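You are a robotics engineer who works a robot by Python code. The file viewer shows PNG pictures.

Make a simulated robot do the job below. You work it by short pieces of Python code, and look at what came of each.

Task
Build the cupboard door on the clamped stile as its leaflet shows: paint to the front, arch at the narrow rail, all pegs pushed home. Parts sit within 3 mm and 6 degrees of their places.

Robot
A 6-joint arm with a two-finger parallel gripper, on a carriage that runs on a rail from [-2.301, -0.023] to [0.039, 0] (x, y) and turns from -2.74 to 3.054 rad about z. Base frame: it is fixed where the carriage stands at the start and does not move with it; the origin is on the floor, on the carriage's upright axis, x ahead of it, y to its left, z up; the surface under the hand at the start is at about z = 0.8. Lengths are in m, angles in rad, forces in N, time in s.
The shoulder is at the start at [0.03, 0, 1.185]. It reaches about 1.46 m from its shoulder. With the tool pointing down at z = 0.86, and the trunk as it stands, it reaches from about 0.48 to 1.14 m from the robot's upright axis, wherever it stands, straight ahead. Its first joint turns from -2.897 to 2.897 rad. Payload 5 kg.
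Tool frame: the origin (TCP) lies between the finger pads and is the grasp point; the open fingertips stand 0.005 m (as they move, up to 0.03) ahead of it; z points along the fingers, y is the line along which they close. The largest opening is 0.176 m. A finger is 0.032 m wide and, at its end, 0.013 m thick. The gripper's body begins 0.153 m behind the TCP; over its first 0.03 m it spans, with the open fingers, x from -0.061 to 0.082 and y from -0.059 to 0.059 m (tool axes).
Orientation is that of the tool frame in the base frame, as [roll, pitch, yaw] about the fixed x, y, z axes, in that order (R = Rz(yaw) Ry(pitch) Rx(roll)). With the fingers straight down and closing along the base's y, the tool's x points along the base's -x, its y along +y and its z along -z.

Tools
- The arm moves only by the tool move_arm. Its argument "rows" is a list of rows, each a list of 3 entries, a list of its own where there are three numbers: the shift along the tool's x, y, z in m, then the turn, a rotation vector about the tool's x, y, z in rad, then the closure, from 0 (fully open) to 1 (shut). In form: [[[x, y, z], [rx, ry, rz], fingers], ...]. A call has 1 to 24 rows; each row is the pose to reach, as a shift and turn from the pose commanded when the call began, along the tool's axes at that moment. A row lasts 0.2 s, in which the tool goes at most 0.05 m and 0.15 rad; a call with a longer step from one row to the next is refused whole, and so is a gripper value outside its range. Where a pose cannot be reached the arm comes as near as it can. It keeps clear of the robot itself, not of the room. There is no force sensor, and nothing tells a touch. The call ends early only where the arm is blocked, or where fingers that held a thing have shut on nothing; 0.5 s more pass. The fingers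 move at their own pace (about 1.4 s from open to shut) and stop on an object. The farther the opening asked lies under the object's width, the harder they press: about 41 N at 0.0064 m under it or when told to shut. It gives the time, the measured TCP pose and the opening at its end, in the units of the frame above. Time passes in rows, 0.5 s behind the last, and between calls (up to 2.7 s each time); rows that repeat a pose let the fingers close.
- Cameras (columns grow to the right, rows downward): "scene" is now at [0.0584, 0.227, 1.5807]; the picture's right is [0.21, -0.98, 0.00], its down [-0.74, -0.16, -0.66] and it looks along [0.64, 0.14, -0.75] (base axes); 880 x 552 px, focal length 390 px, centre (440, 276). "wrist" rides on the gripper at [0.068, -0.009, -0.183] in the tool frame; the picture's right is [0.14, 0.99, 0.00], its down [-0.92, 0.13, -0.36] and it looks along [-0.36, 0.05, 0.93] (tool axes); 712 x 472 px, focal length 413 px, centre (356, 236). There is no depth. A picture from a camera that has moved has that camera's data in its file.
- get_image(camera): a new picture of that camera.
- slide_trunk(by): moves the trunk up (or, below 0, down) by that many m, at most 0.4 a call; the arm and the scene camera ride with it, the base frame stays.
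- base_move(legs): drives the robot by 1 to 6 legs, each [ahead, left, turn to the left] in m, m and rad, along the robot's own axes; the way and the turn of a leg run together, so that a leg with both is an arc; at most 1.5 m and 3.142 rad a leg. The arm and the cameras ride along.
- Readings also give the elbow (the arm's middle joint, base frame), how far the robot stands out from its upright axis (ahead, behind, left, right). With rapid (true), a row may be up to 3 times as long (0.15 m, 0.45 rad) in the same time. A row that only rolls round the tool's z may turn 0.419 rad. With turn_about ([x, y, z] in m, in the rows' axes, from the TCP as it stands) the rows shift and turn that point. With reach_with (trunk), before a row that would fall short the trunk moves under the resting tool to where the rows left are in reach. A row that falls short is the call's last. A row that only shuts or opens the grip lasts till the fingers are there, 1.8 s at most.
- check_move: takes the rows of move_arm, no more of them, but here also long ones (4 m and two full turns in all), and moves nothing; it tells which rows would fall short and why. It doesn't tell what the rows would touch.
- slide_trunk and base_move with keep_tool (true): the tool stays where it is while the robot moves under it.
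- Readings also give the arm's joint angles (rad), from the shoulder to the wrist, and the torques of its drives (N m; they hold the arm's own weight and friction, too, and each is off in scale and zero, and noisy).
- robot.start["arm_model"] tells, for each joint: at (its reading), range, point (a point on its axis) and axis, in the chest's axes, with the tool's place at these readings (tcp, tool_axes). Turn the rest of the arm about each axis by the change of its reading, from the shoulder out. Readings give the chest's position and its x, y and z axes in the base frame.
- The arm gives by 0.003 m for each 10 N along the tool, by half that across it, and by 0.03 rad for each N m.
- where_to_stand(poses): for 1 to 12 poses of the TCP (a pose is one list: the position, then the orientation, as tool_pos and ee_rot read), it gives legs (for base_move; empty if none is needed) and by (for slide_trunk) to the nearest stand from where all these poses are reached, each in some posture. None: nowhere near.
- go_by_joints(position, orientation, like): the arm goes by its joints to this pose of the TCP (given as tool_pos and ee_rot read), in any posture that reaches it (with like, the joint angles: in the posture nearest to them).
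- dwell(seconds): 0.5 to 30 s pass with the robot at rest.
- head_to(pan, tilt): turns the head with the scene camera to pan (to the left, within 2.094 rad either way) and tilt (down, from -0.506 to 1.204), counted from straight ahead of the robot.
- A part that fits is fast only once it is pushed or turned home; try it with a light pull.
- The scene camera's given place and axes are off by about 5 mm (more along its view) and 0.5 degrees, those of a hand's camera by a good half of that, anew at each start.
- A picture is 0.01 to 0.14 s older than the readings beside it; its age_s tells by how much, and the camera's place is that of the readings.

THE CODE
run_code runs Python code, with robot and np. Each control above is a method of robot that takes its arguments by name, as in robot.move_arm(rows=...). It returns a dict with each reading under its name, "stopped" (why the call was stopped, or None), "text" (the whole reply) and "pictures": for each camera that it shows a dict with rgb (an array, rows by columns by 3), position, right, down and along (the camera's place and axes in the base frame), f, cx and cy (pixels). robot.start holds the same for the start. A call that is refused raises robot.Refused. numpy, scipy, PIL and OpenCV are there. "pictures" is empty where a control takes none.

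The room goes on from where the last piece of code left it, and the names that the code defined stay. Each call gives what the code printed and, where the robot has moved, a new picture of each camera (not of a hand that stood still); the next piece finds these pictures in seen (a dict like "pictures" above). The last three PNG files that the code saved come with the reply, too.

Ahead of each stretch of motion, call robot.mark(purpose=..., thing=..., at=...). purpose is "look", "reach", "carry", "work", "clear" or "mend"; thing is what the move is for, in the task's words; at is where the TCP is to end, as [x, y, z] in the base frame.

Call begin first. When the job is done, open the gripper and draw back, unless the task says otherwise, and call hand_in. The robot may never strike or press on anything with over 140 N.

Request:
begin()

```text
The code runs in /workdir/runs/start0.
time: 0.0
tool_pos: [0.6922, 0.1074, 1.1136]
ee_rot: [-3.14, 0.001, -3.141]
grip_width: 0.1762
joint angles: [-0.161, 0.435, 0.0, 1.946, 0.0, 0.763, 0.161]
joint torques: [0.85, -52.99, -4.75, -15.07, -0.17, -0.32, -0.19]
elbow: [0.3379, 0.047, 1.754]
trunk travel left (down, up): [-0.152, 0.198]
robot x, y, heading: [0.0025, -0.0013, 0.001]
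stands out: [0.756, 2.532, 0.36, 0.247]
chest position: [-0.0005, 0.0001, 1.1852]
chest axes: [[1.0, 0.0, 0.0], [0.0, 1.0, 0.0], [0.0, 0.0, 1.0]]
head pan, tilt: [0.213, 0.855]
at 0 s; pictures: scene, wrist
```

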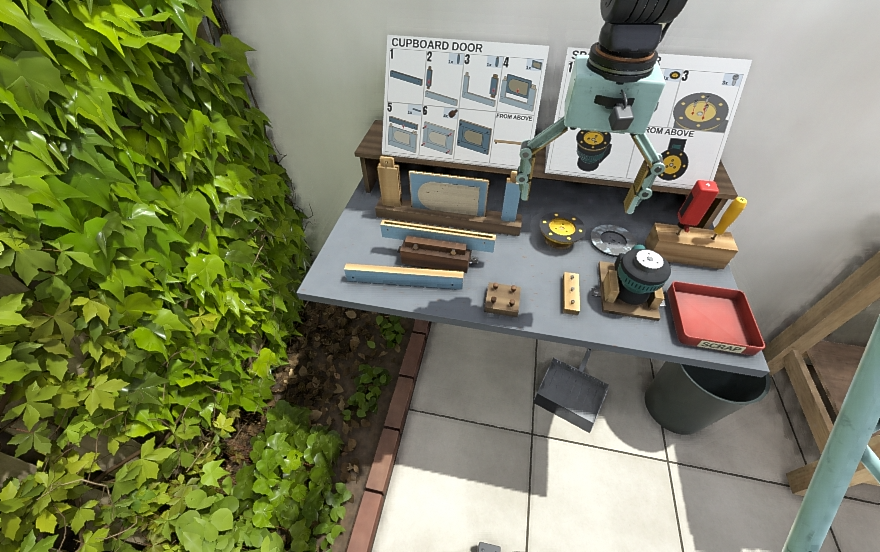

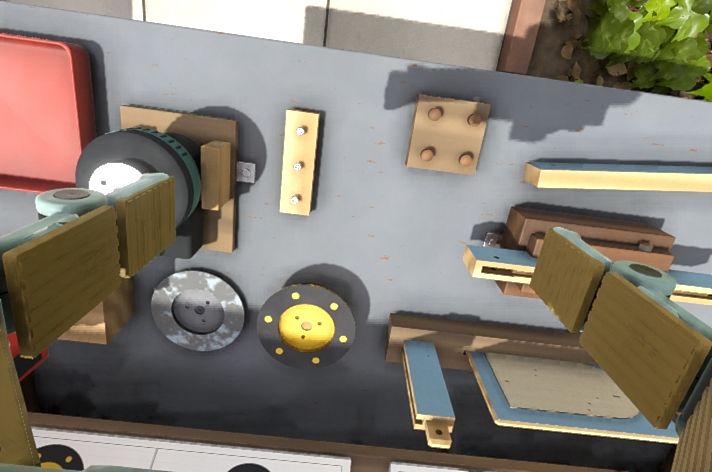

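```python
from PIL import Image
import cv2
S=robot.start
print(S.keys()); print(S['arm_model'])
P=S['pictures']
for k,v in P.items(): print(k,{a:b for a,b in v.items() if a!='rgb'})
def crop(p,box,s,name):
    im=Image.fromarray(np.asarray(p['rgb'] if isinstance(p,dict) else p).astype(np.uint8)).crop(box)
    im=im.resize((int(im.width*s),int(im.height*s)),Image.LANCZOS); im.save(name)
crop(P['scene'],(370,25,560,180),7,'a.png')
crop(P['scene'],(330,145,560,325),6,'b.png')
crop(P['wrist'],(380,70,712,472),3,'c.png')
```

```text
dict_keys(['stopped', 'text', 'time', 'tool_pos', 'ee_rot', 'grip_width', 'joint angles', 'joint torques', 'elbow', 'trunk travel left (down, up)', 'robot x, y, heading', 'stands out', 'chest position', 'chest axes', 'head pan, tilt', 'pictures', 'arm_model'])
{'at': [-0.16092, 0.43424, 0.0, 1.94534, 0.0, 0.76219, 0.16092], 'range': [[-2.86234, 2.86234], [-1.46608, 2.05949], [0.0, 0.0], [0.03491, 2.56563], [-2.86234, 2.86234], [-2.00713, 2.00713], [-3.00197, 3.00197]], 'point': [[0.03, 0.0, -0.178], [0.03, 0.0, 0.0], [0.1109, 0.0131, 0.1768], [0.34, 0.0503, 0.5704], [0.4748, 0.0722, 0.4926], [0.6928, 0.1076, 0.2612], [0.6928, 0.1076, 0.1912]], 'axis': [[0.0, 0.0, -1.0], [-0.1602, 0.9871, 0.0], [0.0, 0.0, 0.0], [-0.1602, 0.9871, 0.0], [0.6815, 0.1106, -0.7234], [-0.1603, 0.9871, 0.0], [0.0, 0.0, -1.0]], 'slides': [False, False, False, False, False, False, False], 'tcp': [0.6927, 0.1076, -0.0718], 'tool_axes': [[-1.0, 0.0, 0.0], [0.0, 1.0, 0.0], [0.0, 0.0, -1.0]]}
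scene {'position': array([0.0584, 0.227 , 1.5807]), 'right': array([ 0.2113, -0.9774,  0.    ]), 'down': array([-0.7375, -0.1594, -0.6563]), 'along': array([ 0.6415,  0.1387, -0.7545]), 'f': 389.9, 'cx': 440.0, 'cy': 276.0, 'age_s': 0.116}
wrist {'position': array([0.6263, 0.0981, 1.2952]), 'right': array([-0.1373,  0.9905,  0.0011]), 'down': array([0.9233, 0.1276, 0.3622]), 'along': array([ 0.3586,  0.0507, -0.9321]), 'f': 412.7, 'cx': 356.0, 'cy': 236.0, 'age_s': 0.121}
at 0 s; pictures: a.png, b.png, c.png
```

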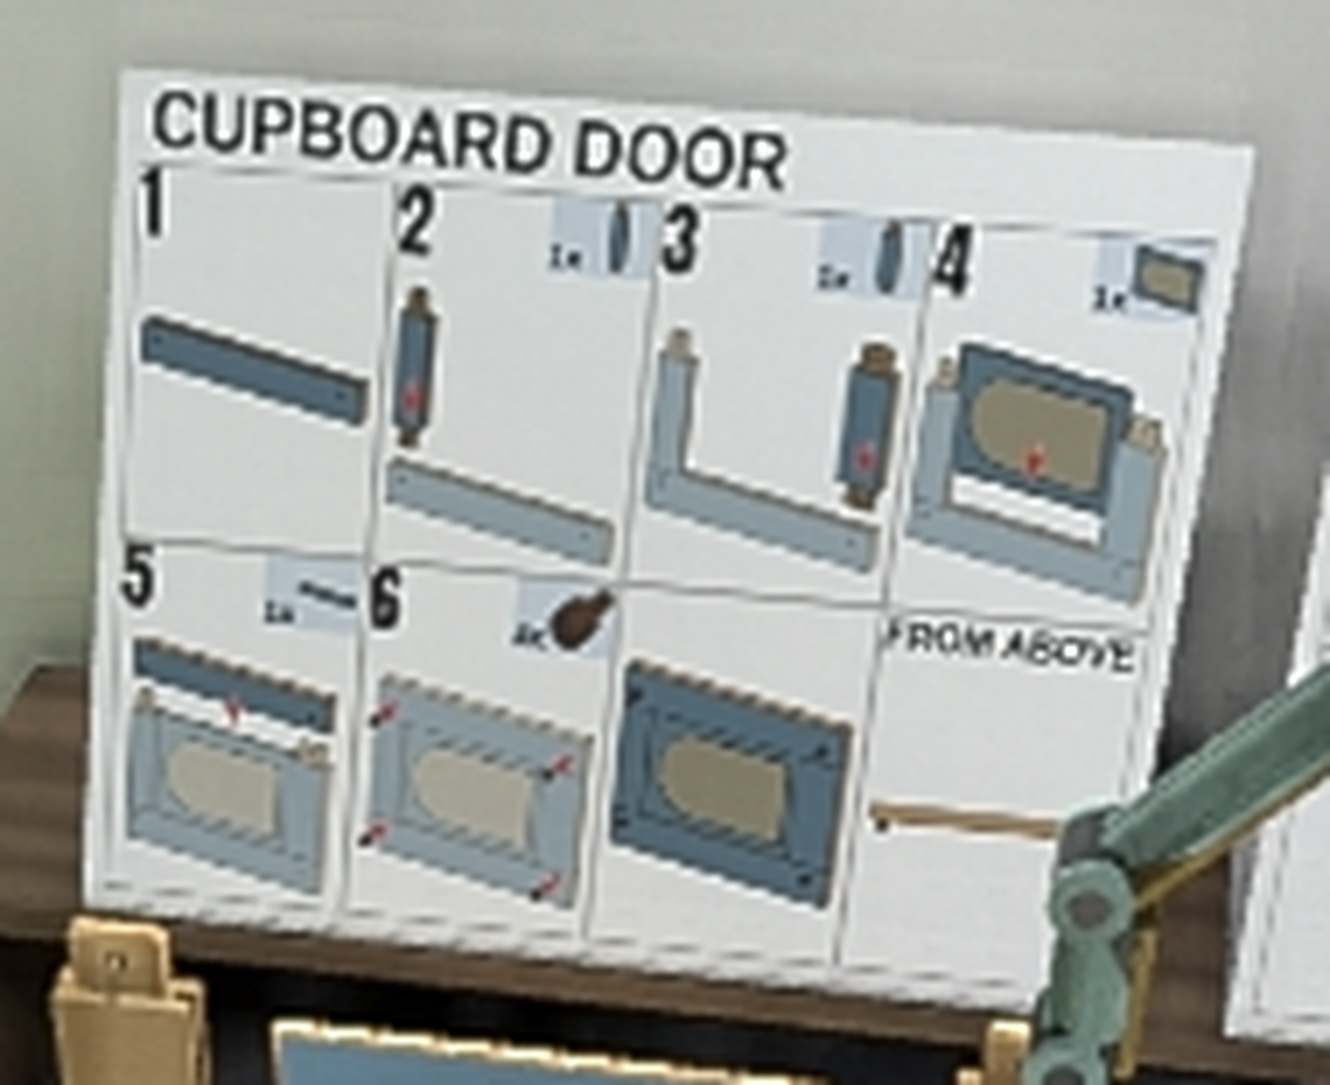

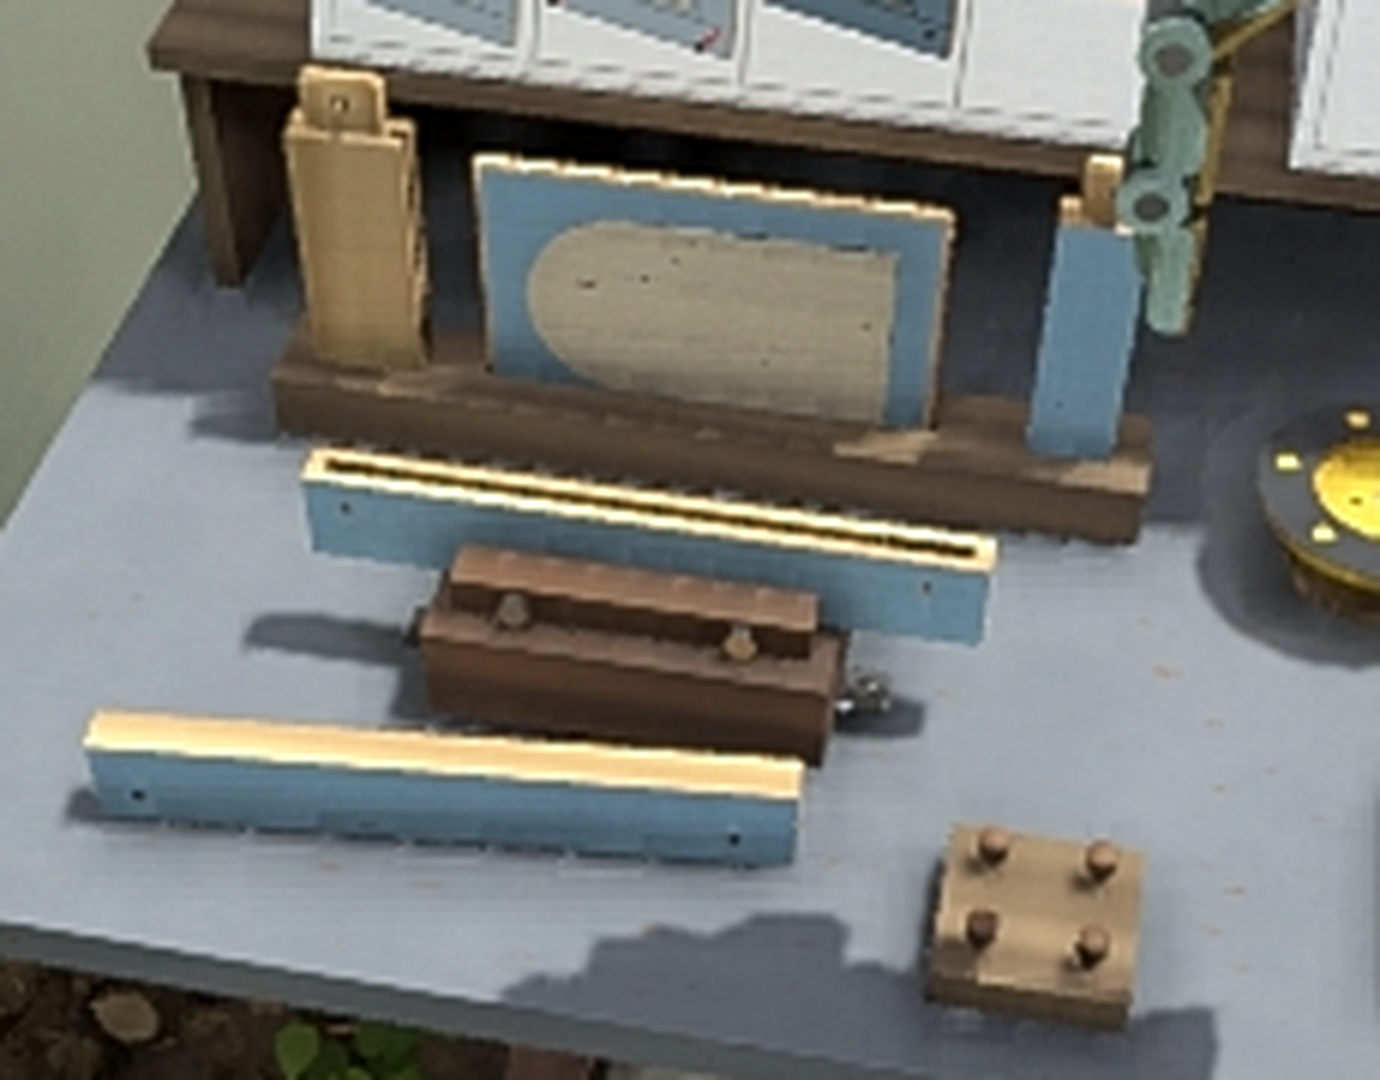

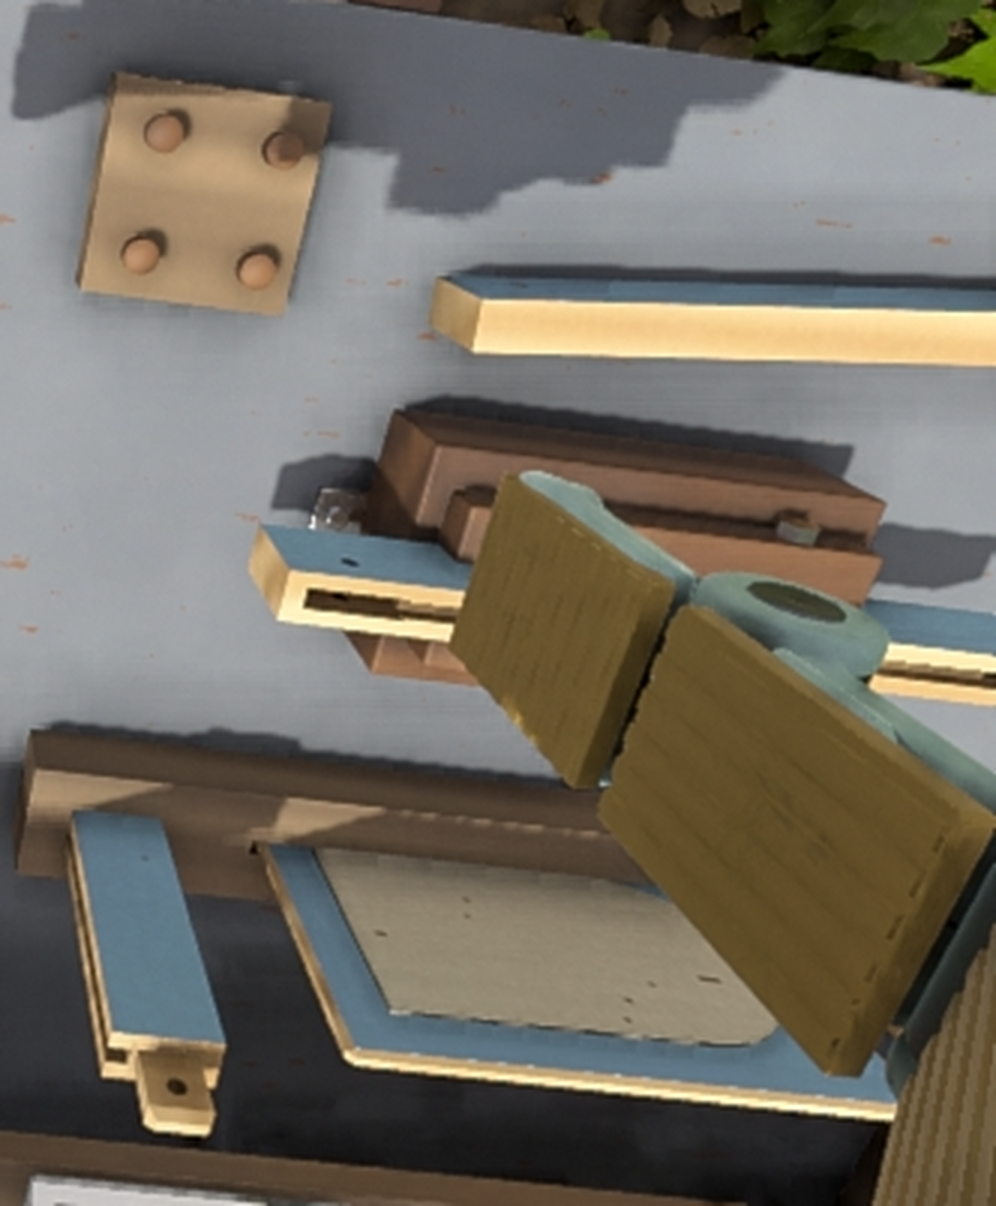

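```python
from scipy.spatial.transform import Rotation as Rot, Slerp
np.set_printoptions(precision=4,suppress=True)
def ray(p,uv):
    d=p['along']+p['right']*(uv[0]-p['cx'])/p['f']+p['down']*(uv[1]-p['cy'])/p['f']
    return np.array(p['position']),d/np.linalg.norm(d)
def tri(*obs):
    A=np.zeros((3,3));b=np.zeros(3);rs=[ray(p,uv) for p,uv in obs]
    for o,d in rs:
        M=np.eye(3)-np.outer(d,d);A+=M;b+=M@o
    X=np.linalg.solve(A,b)
    return X,[round(1000*np.linalg.norm(np.cross(X-o,d)),1) for o,d in rs]
def onz(p,uv,z):
    o,d=ray(p,uv);return o+d*(z-o[2])/d[2]
def onplane(p,uv,q,n):
    o,d=ray(p,uv);return o+d*np.dot(np.array(q)-o,n)/np.dot(d,n)
def proj(p,X):
    v=np.array(X)-p['position'];z=v@p['along']
    return np.stack([p['cx']+p['f']*(v@p['right'])/z,p['cy']+p['f']*(v@p['down'])/z],-1)
S0=P['scene'];W0=P['wrist']
sb=lambda u,v:(330+u/6,145+v/6); wc=lambda u,v:(380+u/3,70+v/3)
for n,a,b in [('stile RTF',(995,570),(292,570)),('stile RTB',(996,538),(278,620)),('stile RBF',(982,643),(262,525)),('hole R',(926,587),(350,562)),('loose RTF',(802,798),(482,299)),('loose RTB',(803,763),(472,351)),('loose RBF',(794,864),(440,277)),
 ('peg',(992,843),(258,268)),('peg',(1102,857),(141,254)),('peg',(981,925),(283,149)),('peg',(1092,941),(163,133)),('block',(953,825),(283,315)),('block',(1143,853),(80,287)),('panel TR',(953,212),(348,1055)),('narrow sh FL',(1060,225),(224,1043)),('narrow bot FL',(1030,452),(160,818)),('narrow bot FR',(1113,460),(75,812)),('rack RTF',(1148,493),(33,768)),('rack RBF',(1138,543),(35,732))]:
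    print(n,*tri((S0,sb(*a)),(W0,wc(*b))))
crop(W0,(395,330,475,455),9,'a.png')
crop(W0,(455,225,555,305),10,'b.png')
crop(S0,(368,150,428,245),12,'c.png')
```

```text
stile RTF [0.7829 0.2435 0.905 ] [np.float64(4.4), np.float64(4.4)]
stile RTB [0.8036 0.2448 0.9034] [np.float64(3.6), np.float64(3.6)]
stile RBF [0.7847 0.2448 0.8597] [np.float64(4.7), np.float64(4.7)]
hole R [0.7844 0.2707 0.8876] [np.float64(3.8), np.float64(3.8)]
loose RTF [0.6911 0.307  0.8481] [np.float64(4.9), np.float64(4.9)]
loose RTB [0.7106 0.3097 0.8477] [np.float64(4.6), np.float64(4.6)]
loose RBF [0.6915 0.3088 0.804 ] [np.float64(5.1), np.float64(5.1)]
peg [0.6936 0.2274 0.8354] [np.float64(4.8), np.float64(4.8)]
peg [0.6943 0.1828 0.8367] [np.float64(5.1), np.float64(5.1)]
peg [0.6508 0.2267 0.8341] [np.float64(4.8), np.float64(4.8)]
peg [0.6514 0.1825 0.8346] [np.float64(4.9), np.float64(4.9)]
block [0.7118 0.2449 0.822 ] [np.float64(5.1), np.float64(5.1)]
block [0.7123 0.1651 0.822 ] [np.float64(4.9), np.float64(4.9)]
panel TR [0.9318 0.2844 0.9712] [np.float64(1.0), np.float64(1.0)]
narrow sh FL [0.9259 0.2381 0.9766] [np.float64(2.1), np.float64(2.1)]
narrow bot FL [0.9272 0.2377 0.8488] [np.float64(4.3), np.float64(4.3)]
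narrow bot FR [0.9268 0.1996 0.8517] [np.float64(5.1), np.float64(5.1)]
rack RTF [0.9131 0.1805 0.845 ] [np.float64(3.8), np.float64(3.8)]
rack RBF [0.9121 0.182  0.8155] [np.float64(5.8), np.float64(5.8)]
at 0 s; pictures: a.png, b.png, c.png
```

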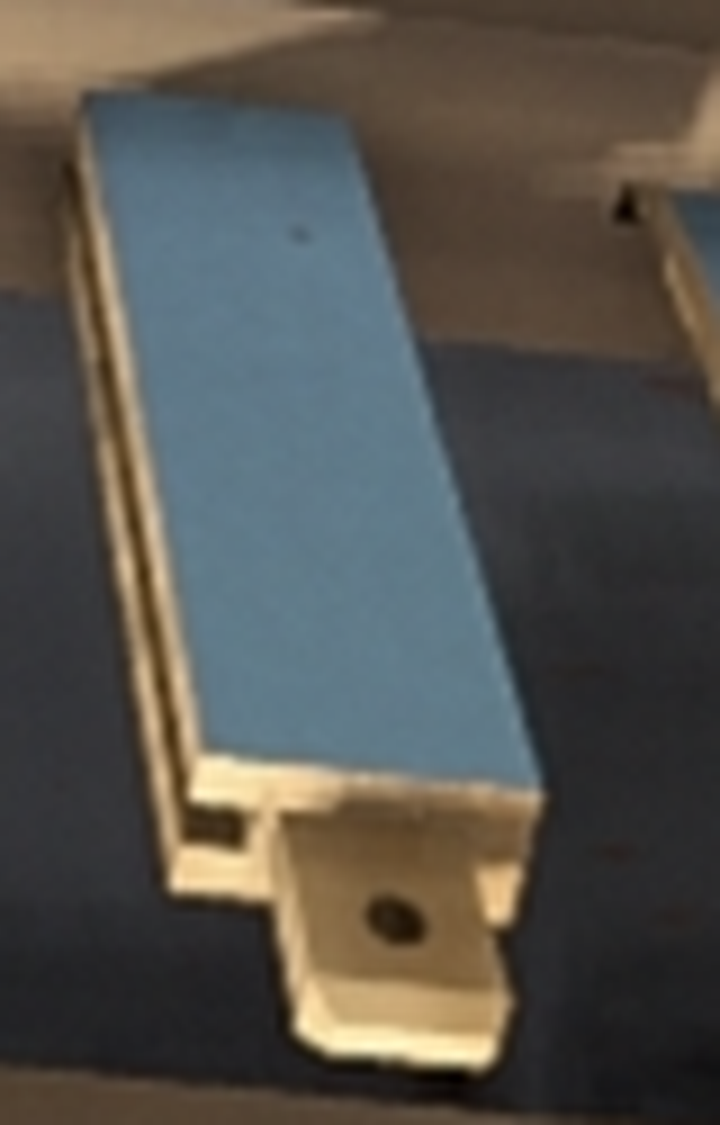

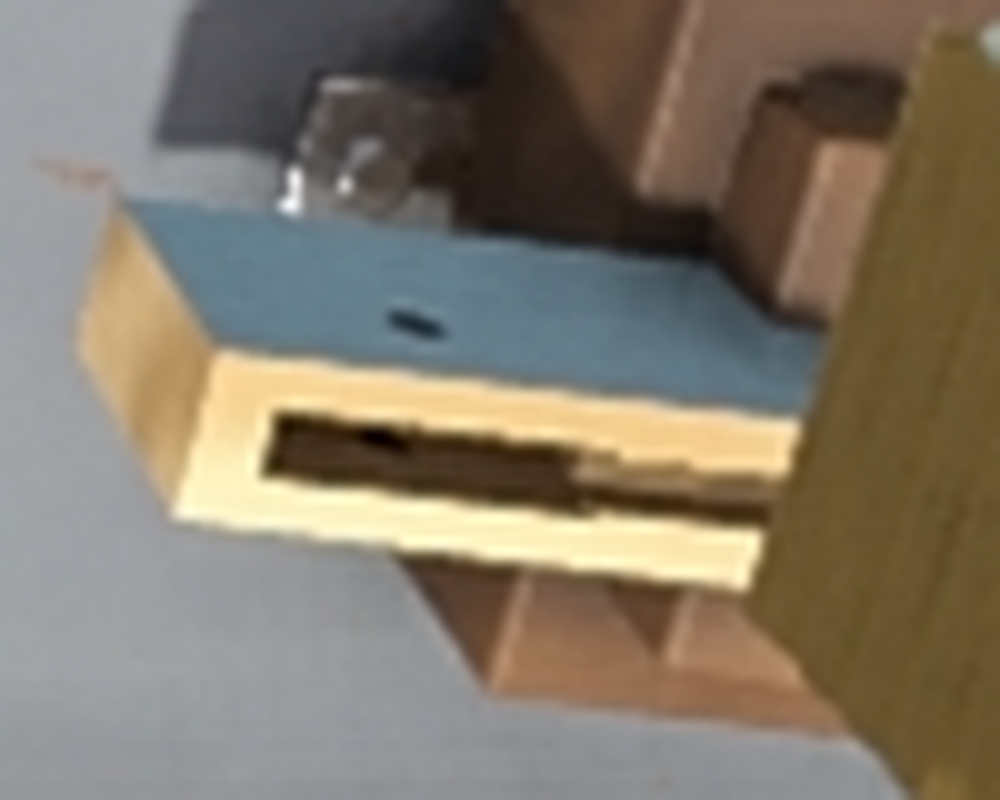

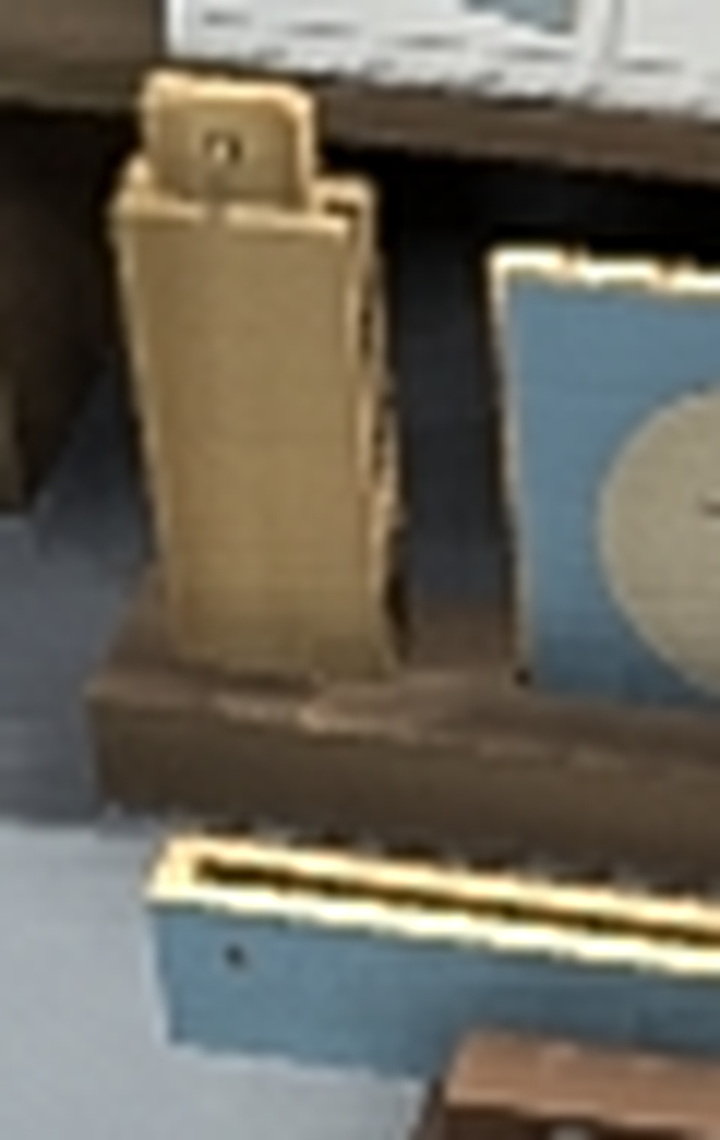

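```python
print('leaflet2 BL',tri((S0,(545,173)),(W0,(352,458))))
for n,uv,z in [('stile LTF',sb(304,478),.904),('stile RTF',sb(995,570),.904),('loose LTF',sb(85,745),.848),('loose RTF',sb(802,798),.848),('wide sh FL',sb(286,133),.977),('wide sh FR',sb(403,145),.977),('panel TL',sb(475,158),.971),('panel TR',sb(953,212),.971),('table FL',(298,293),.803),('table FR',(768,371),.803)]:
    print(n,onz(S0,uv,z))
print('table edge',onz(W0,(100,14),.803),onz(W0,(700,100),.803))
AM=S['arm_model']
def fk(q,chest=(-0.0005,0.0001,1.1852)):
    T=np.eye(4);pts=[]
    for i in range(7):
        a=np.array(AM['axis'][i]);p=np.array(AM['point'][i])
        pts.append(T[:3,:3]@p+T[:3,3]+chest)
        if np.linalg.norm(a)<.5: continue
        R=Rot.from_rotvec(a/np.linalg.norm(a)*(q[i]-AM['at'][i])).as_matrix()
        M=np.eye(4);M[:3,:3]=R;M[:3,3]=p-R@p;T=T@M
    return T[:3,:3]@np.array(AM['tcp'])+T[:3,3]+chest,T[:3,:3]@np.array(AM['tool_axes']).T,pts
from scipy.optimize import least_squares
def ik(p,R,q0,chest=(-0.0005,0.0001,1.1852)):
    idx=[0,1,3,4,5,6]
    def f(x):
        q=np.zeros(7);q[idx]=x;a,b,_=fk(q,chest)
        return np.r_[a-p,0.3*Rot.from_matrix(b@R.T).as_rotvec()]
    s=least_squares(f,np.array(q0)[idx]);q=np.zeros(7);q[idx]=s.x
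    return q,np.linalg.norm(s.fun)
def Rxz(x,z):
    z=np.array(z,float);z/=np.linalg.norm(z);x=np.array(x,float);x-=z*(x@z);x/=np.linalg.norm(x)
    return np.stack([x,np.cross(z,x),z],1)
RA=Rxz([0,-1,0],[0,0,-1]);RB=Rxz([0,1,0],[0,0,-1])
q0=np.array(AM['at'])
for p,R in [((.937,.22,1.0),RA),((.794,.52,1.05),RA),((.937,.56,1.0),RA),((.794,.27,1.05),RB),((.70,.45,.85),RB),((.67,.2,.85),RB)]:
    print(p,ik(np.array(p),R,q0))
for y in (.27,.52):
  for z in (.887,1.05):
    for nm,x in (('+y',[0,1,0]),('up',[0,0,1]),('dn',[0,0,-1])):
        q=ik(np.array((.67,.2,.85)),RB,q0)[0]
        sl=Slerp([0,1],Rot.from_matrix([RB,Rxz(x,[1,0,0])]))
        for t in np.linspace(0,1,12): q,e=ik(np.array((.67,.2,.9))*(1-t)+t*np.array((.72,y,z)),sl(t).as_matrix(),q)
        print(y,z,nm,q,round(e,4))
crop(S0,(490,0,720,230),5,'a.png')
```

```text
leaflet2 BL (array([0.9926, 0.1431, 0.9762]), [np.float64(3.5), np.float64(3.5)])
stile LTF [0.7739 0.5394 0.904 ]
stile RTF [0.7799 0.2401 0.904 ]
loose LTF [0.6525 0.6034 0.848 ]
loose RTF [0.6873 0.3029 0.848 ]
wide sh FL [0.9181 0.5857 0.977 ]
wide sh FR [0.9202 0.5314 0.977 ]
panel TL [0.9258 0.4998 0.971 ]
panel TR [0.9305 0.2839 0.971 ]
table FL [0.5871 0.7113 0.803 ]
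table FR [ 0.6023 -0.3874  0.803 ]
table edge [ 0.6032 -0.1779  0.803 ] [0.5981 0.489  0.803 ]
(0.937, 0.22, 1.0) (array([-0.2378,  0.8689,  0.    ,  1.3234,  0.    ,  0.9494, -1.333 ]), np.float64(4.5754511694759835e-10))
(0.794, 0.52, 1.05) (array([-0.5973,  0.8153,  0.    ,  1.3231,  0.    ,  1.0034, -0.9735]), np.float64(1.2427295110902064e-13))
(0.937, 0.56, 1.0) (array([-0.5529,  1.1176,  0.    ,  0.7539,  0.0001,  1.2703, -1.0179]), np.float64(2.7115142098289822e-14))
(0.794, 0.27, 1.05) (array([-0.3393,  0.6626,  0.    ,  1.6557,  0.    ,  0.8235,  1.91  ]), np.float64(1.948723897832597e-12))
(0.7, 0.45, 0.85) (array([-0.5909,  0.8792,  0.    ,  1.7281, -0.    ,  0.5345,  2.1617]), np.float64(5.886555951381895e-16))
(0.67, 0.2, 0.85) (array([-0.3024,  0.7745,  0.    ,  2.0616, -0.0001,  0.3057,  1.8733]), np.float64(1.2764081735471833e-11))
0.27 0.887 +y [-0.6465  1.293   0.      2.3558 -2.4293  1.9691  5.0354] 0.0
0.27 0.887 up [-0.6467  1.2932  0.      2.3556  3.8541  1.9689  0.323 ] 0.0
0.27 0.887 dn [-0.6467  1.2928  0.      2.3558 -2.4291  1.9689  3.4646] 0.0
0.27 1.05 +y [-0.6465  0.9836  0.      2.5054 -2.4652  1.8461  4.9271] 0.0
0.27 1.05 up [-0.6467  0.9838  0.      2.5053  3.8182  1.8461  0.2148] 0.0
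0.27 1.05 dn [-0.6467  0.9834  0.      2.5054 -2.465   1.8458  3.3562] 0.0
0.52 0.887 +y [-0.9684  1.2306  0.      1.9991 -2.1714  1.6208  4.785 ] 0.0
0.52 0.887 up [-0.9684  1.2308  0.      1.9988  4.1119  1.6207  0.0725] 0.0
0.52 0.887 dn [-0.9684  1.2305  0.      1.999  -2.1713  1.6206  3.214 ] 0.0
0.52 1.05 +y [-0.9684  0.9666  0.      2.1203 -2.1725  1.5399  4.6672] 0.0
0.52 1.05 up [-0.9684  0.9668  0.      2.12    4.1108  1.5398 -0.0452] 0.0
0.52 1.05 dn [-0.9684  0.9664  0.      2.1201 -2.1724  1.5397  3.0962] 0.0
at 0 s; pictures: a.png
```

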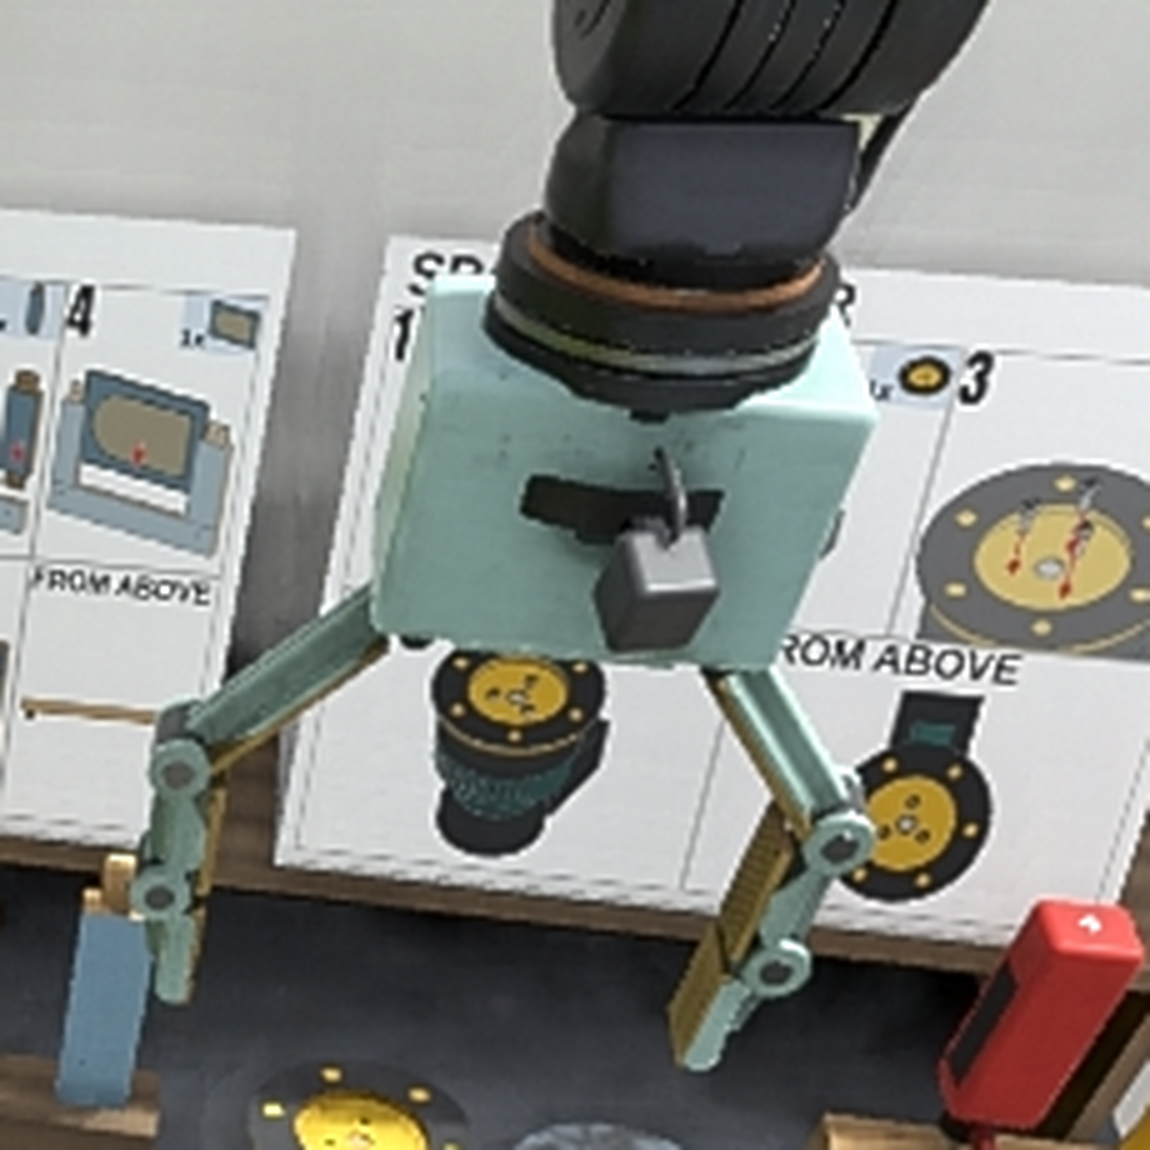

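```python
import pickle
CMD={'p':np.array([0.6922,0.1076,1.1135]),'R':Rxz([-1,0,0],[0,0,-1]),'g':0.0}
LOG=[S]
def gw(w): return float(np.clip(1-w/0.176,0,1))
def torows(poses):
    rows=[]
    for p,R,g in poses:
        rows.append([(CMD['R'].T@(np.array(p)-CMD['p'])).tolist(),Rot.from_matrix(CMD['R'].T@R).as_rotvec().tolist(),float(g)])
    return rows
def Rm(r): return Rot.from_euler('xyz',r['ee_rot']).as_matrix()
def send(poses,**kw):
    r=robot.move_arm(rows=torows(poses),**kw)
    CMD['p'],CMD['R'],CMD['g']=np.array(poses[-1][0],float),poses[-1][1],poses[-1][2]
    LOG.append(r)
    print('#',len(LOG)-1,'t',r['time'],'stopped',r['stopped'],'pos',r['tool_pos'],'err mm',np.round(1000*(np.array(r['tool_pos'])-CMD['p']),1),'rot err',Rot.from_matrix(Rm(r)@CMD['R'].T).as_rotvec(),'w',r['grip_width'],'\n q',r['joint angles'],'tau',r['joint torques'],'chest',r['chest position'],list(r['pictures']))
    if r['stopped']: print(r['text'])
    return r
def plan(wps,v=0.04,w=0.13,blend=0.025,nmin=2):
    """wps: list of (pos,R or None,closure or None); rounded corners, eased ends"""
    Ps=[CMD['p']];Rs=[CMD['R']];Gs=[CMD['g']]
    for p,R,g in wps:
        Ps.append(np.array(p,float));Rs.append(Rs[-1] if R is None else R);Gs.append(Gs[-1] if g is None else g)
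    T=[0]
    for i in range(1,len(Ps)):
        T.append(T[-1]+max(np.linalg.norm(Ps[i]-Ps[i-1])/v,Rot.from_matrix(Rs[i]@Rs[i-1].T).magnitude()/w,1e-3))
    T=np.array(T);Ps=np.array(Ps);sl=Slerp(T,Rot.from_matrix(Rs))
    n=max(nmin,int(np.ceil(T[-1]+1.2)))
    sp=np.ones(n)
    if n>2: sp[0]=sp[-1]=0.45
    ts=np.minimum(np.cumsum(sp)/sp.sum()*T[-1],T[-1])
    out=[]
    for t in ts:
        h=min(blend/v,t,T[-1]-t);tt=np.linspace(t-h,t+h,9)
        p=np.array([np.interp(tt,T,Ps[:,k]).mean() for k in range(3)])
        out.append((p,sl(t).as_matrix(),float(np.interp(t,T,Gs))))
    return out
def go(wps,**kw):
    ps=plan(wps,**kw)
    while ps:
        k=len(ps) if len(ps)<=24 else (len(ps)+1)//2 if len(ps)<=48 else 24
        r=send(ps[:k]);ps=ps[k:]
        if r['stopped']: break
    return r
print('leaflet top',onplane(S0,(567,47),(0,.143,0),(0,1,0)))
robot.mark(purpose='reach',thing='narrow rail',at=[0.936,0.219,0.98])
r=go([((0.83,0.235,1.10),RA,gw(0.05))])
print(r['text'])
```

```text
leaflet top [1.1747 0.143  1.2204]
# 1 t 3.6 stopped None pos [0.8315, 0.2338, 1.0994] err mm [ 1.5 -1.2 -0.6] rot err [ 0.003  -0.0006 -0.0022] w 0.0497 
 q [-0.283, 0.649, 0.0, 1.557, 0.005, 0.934, -1.29] tau [0.54, -67.59, -4.58, -17.5, -0.26, -0.35, 0.02] chest [-0.0005, 0.0003, 1.1852] []
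time: 3.6
tool_pos: [0.8315, 0.2338, 1.0994]
ee_rot: [-3.141, 0.003, -1.573]
grip_width: 0.0497
joint angles: [-0.283, 0.649, 0.0, 1.557, 0.005, 0.934, -1.29]
joint torques: [0.54, -67.59, -4.58, -17.5, -0.26, -0.35, 0.02]
elbow: [0.4426, 0.1199, 1.6733]
joints allow a turn about the tool's z of: [4.189, -1.571]
trunk travel left (down, up): [-0.152, 0.198]
robot x, y, heading: [0.0025, -0.0013, 0.001]
stands out: [0.896, 2.532, 0.36, 0.247]
chest position: [-0.0005, 0.0003, 1.1852]
chest axes: [[1.0, 0.0, 0.0], [0.0, 1.0, -0.0001], [0.0, 0.0001, 1.0]]
head pan, tilt: [0.213, 0.855]
at 4 s; pictures: scene, wrist
```

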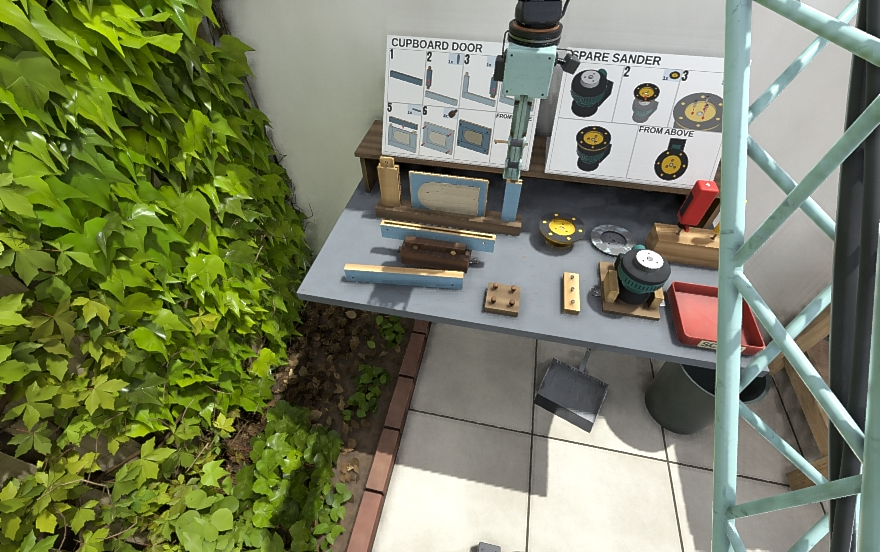

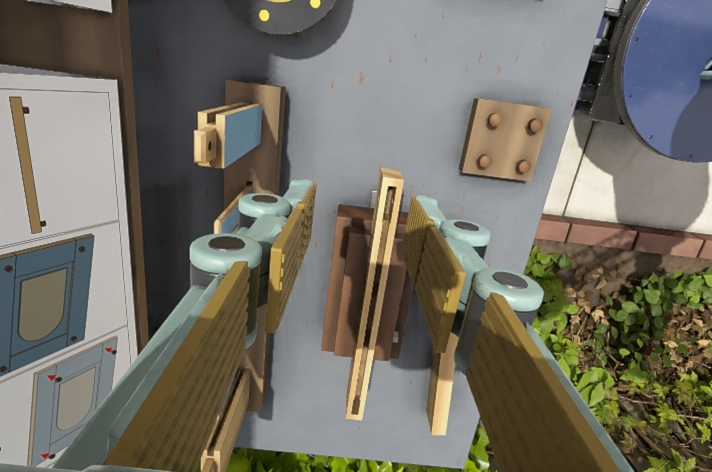

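```python
WP={0:W0};SP={0:S0};RD={0:S}
def keep():
    i=len(LOG)-1;WP[i]=seen['wrist'];SP[i]=seen['scene'];RD[i]=LOG[-1];return i
keep()
def camR(p): return np.stack([p['right'],p['down'],p['along']],1)
for i in WP:
    R=Rm(RD[i]);print(R.T@(WP[i]['position']-RD[i]['tool_pos']),'\n',R.T@camR(WP[i]), fk(RD[i]['joint angles'])[0])
g=robot.get_image(camera='wrist');print(g['text'],{a:b for a,b in g['pictures']['wrist'].items() if a!='rgb'})
print({a:b for a,b in WP[1].items() if a!='rgb'})
from PIL import ImageDraw
def zoom(p,box,s,name=None,pts=None,lines=None,step=10,gain=1):
    im=Image.fromarray(np.clip(np.asarray(p['rgb']).astype(float)*gain,0,255).astype(np.uint8)).crop(box)
    im=im.resize((int(im.width*s),int(im.height*s)),Image.BICUBIC);d=ImageDraw.Draw(im)
    for u in range(-(-box[0]//step)*step,box[2],step):
        x=(u-box[0])*s;d.line([(x,0),(x,8)],fill='red');d.text((x+2,8),str(u),fill='red')
    for v in range(-(-box[1]//step)*step,box[3],step):
        y=(v-box[1])*s;d.line([(0,y),(8,y)],fill='red');d.text((10,y-5),str(v),fill='red')
    T=lambda q:((q[0]-box[0])*s,(q[1]-box[1])*s)
    for q in (pts if pts is not None else []):
        x,y=T(q);d.line([(x-5,y),(x+5,y)],fill='lime');d.line([(x,y-5),(x,y+5)],fill='lime')
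    for a,b in (lines or []): d.line([T(a),T(b)],fill='magenta')
    if name: im.save(name)
    return im
def side(ims,name):
    o=Image.new('RGB',(sum(i.width+6 for i in ims),max(i.height for i in ims)));x=0
    for i in ims:o.paste(i,(x,0));x+=i.width+6
    o.save(name)
W1=WP[1]
side([zoom(W1,(360,160,420,250),10),zoom(W1,(330,340,390,430),10)],'a.png')
zoom(W1,(180,70,300,190),9,'b.png')
zoom(W1,(0,70,150,472),3,'c.png',step=50)
```

```text
[ 0.0657 -0.0096 -0.1817] 
 [[ 0.1367 -0.9237 -0.3577]
 [ 0.9906  0.1265  0.052 ]
 [-0.0028 -0.3615  0.9324]] [0.6915 0.1076 1.1127]
[ 0.0691 -0.01   -0.1813] 
 [[ 0.138  -0.9231 -0.3592]
 [ 0.9904  0.1277  0.0523]
 [-0.0023 -0.3629  0.9319]] [0.8304 0.2343 1.0997]
taken {'position': array([0.8412, 0.1641, 1.2805]), 'right': array([-0.9907, -0.1358,  0.0013]), 'down': array([-0.1259,  0.9223,  0.3656]), 'along': array([-0.0509,  0.3621, -0.9308]), 'f': 412.7, 'cx': 356.0, 'cy': 236.0, 'age_s': 0.12}
{'position': array([0.8412, 0.1641, 1.2805]), 'right': array([-0.9907, -0.1358,  0.0013]), 'down': array([-0.1259,  0.9223,  0.3656]), 'along': array([-0.0509,  0.3621, -0.9308]), 'f': 412.7, 'cx': 356.0, 'cy': 236.0, 'age_s': 0.12}
at 4 s; pictures: a.png, b.png, c.png
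```

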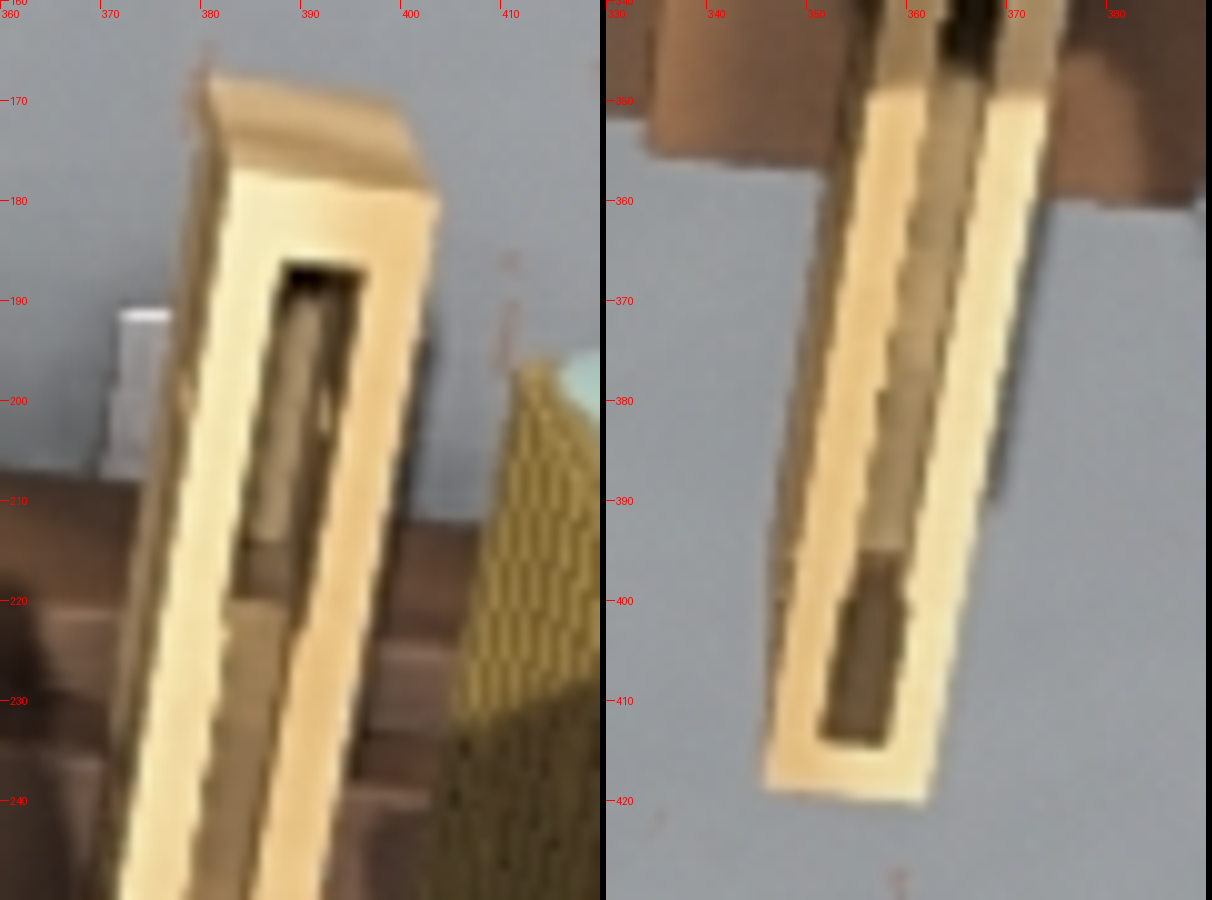

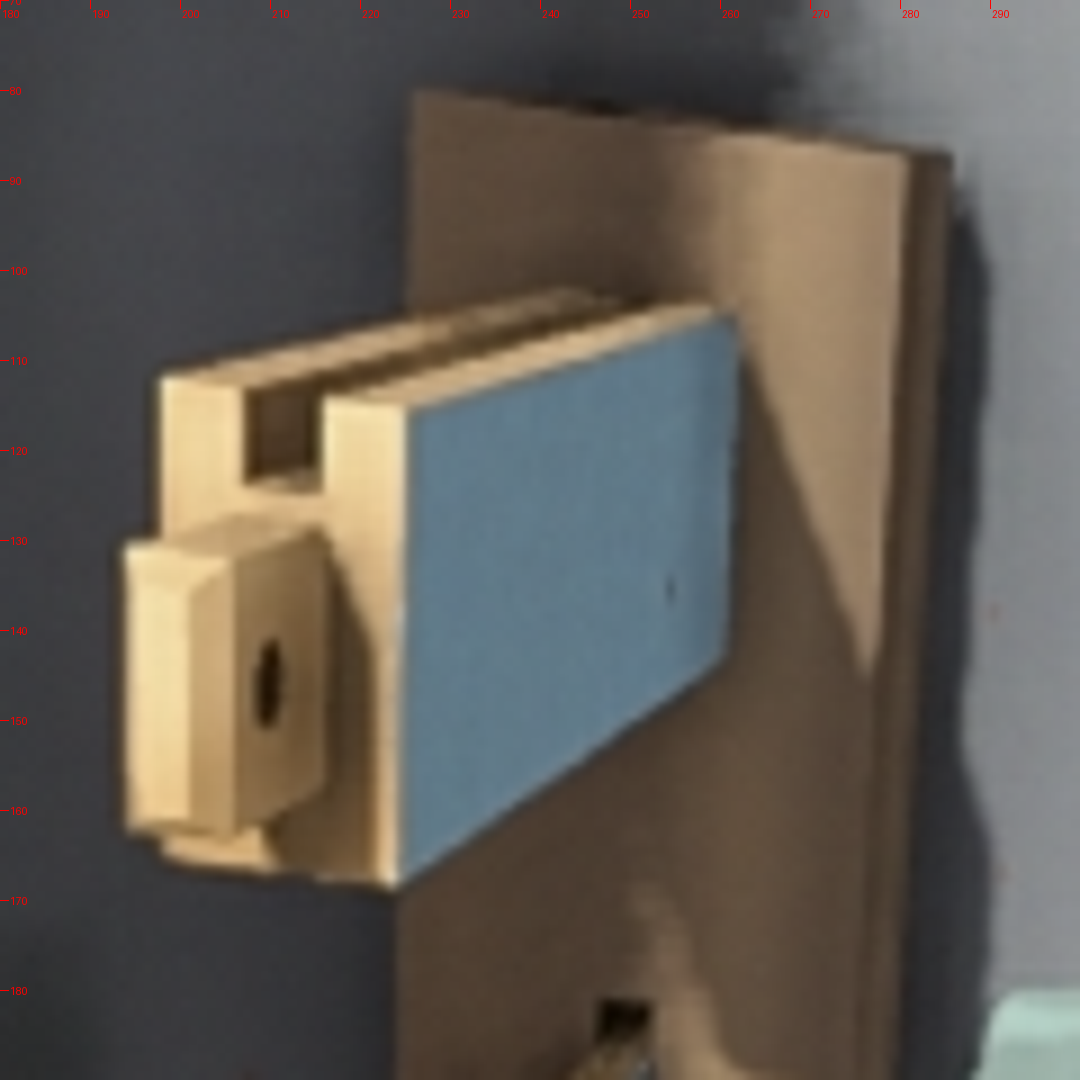

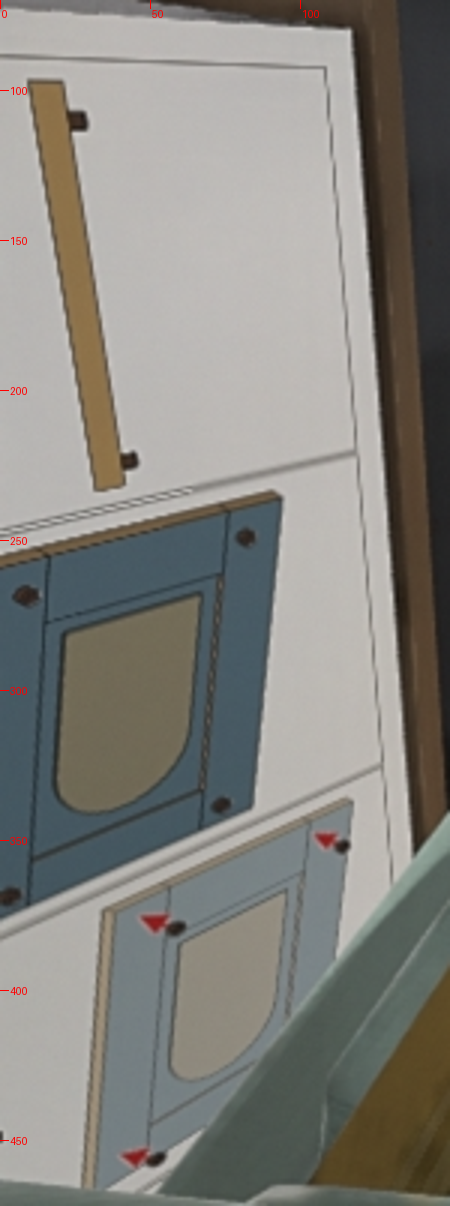

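```python
side([zoom(W0,(400,85,500,185),7),zoom(W1,(455,90,555,190),7)],'a.png')
side([zoom(W0,(250,275,400,375),6),zoom(W1,(220,0,345,60),6)],'b.png')
side([zoom(S0,(478,275,528,325),12),zoom(S0,(470,170,535,260),11)],'c.png')
```

```text
at 4 s; pictures: a.png, b.png, c.png
```

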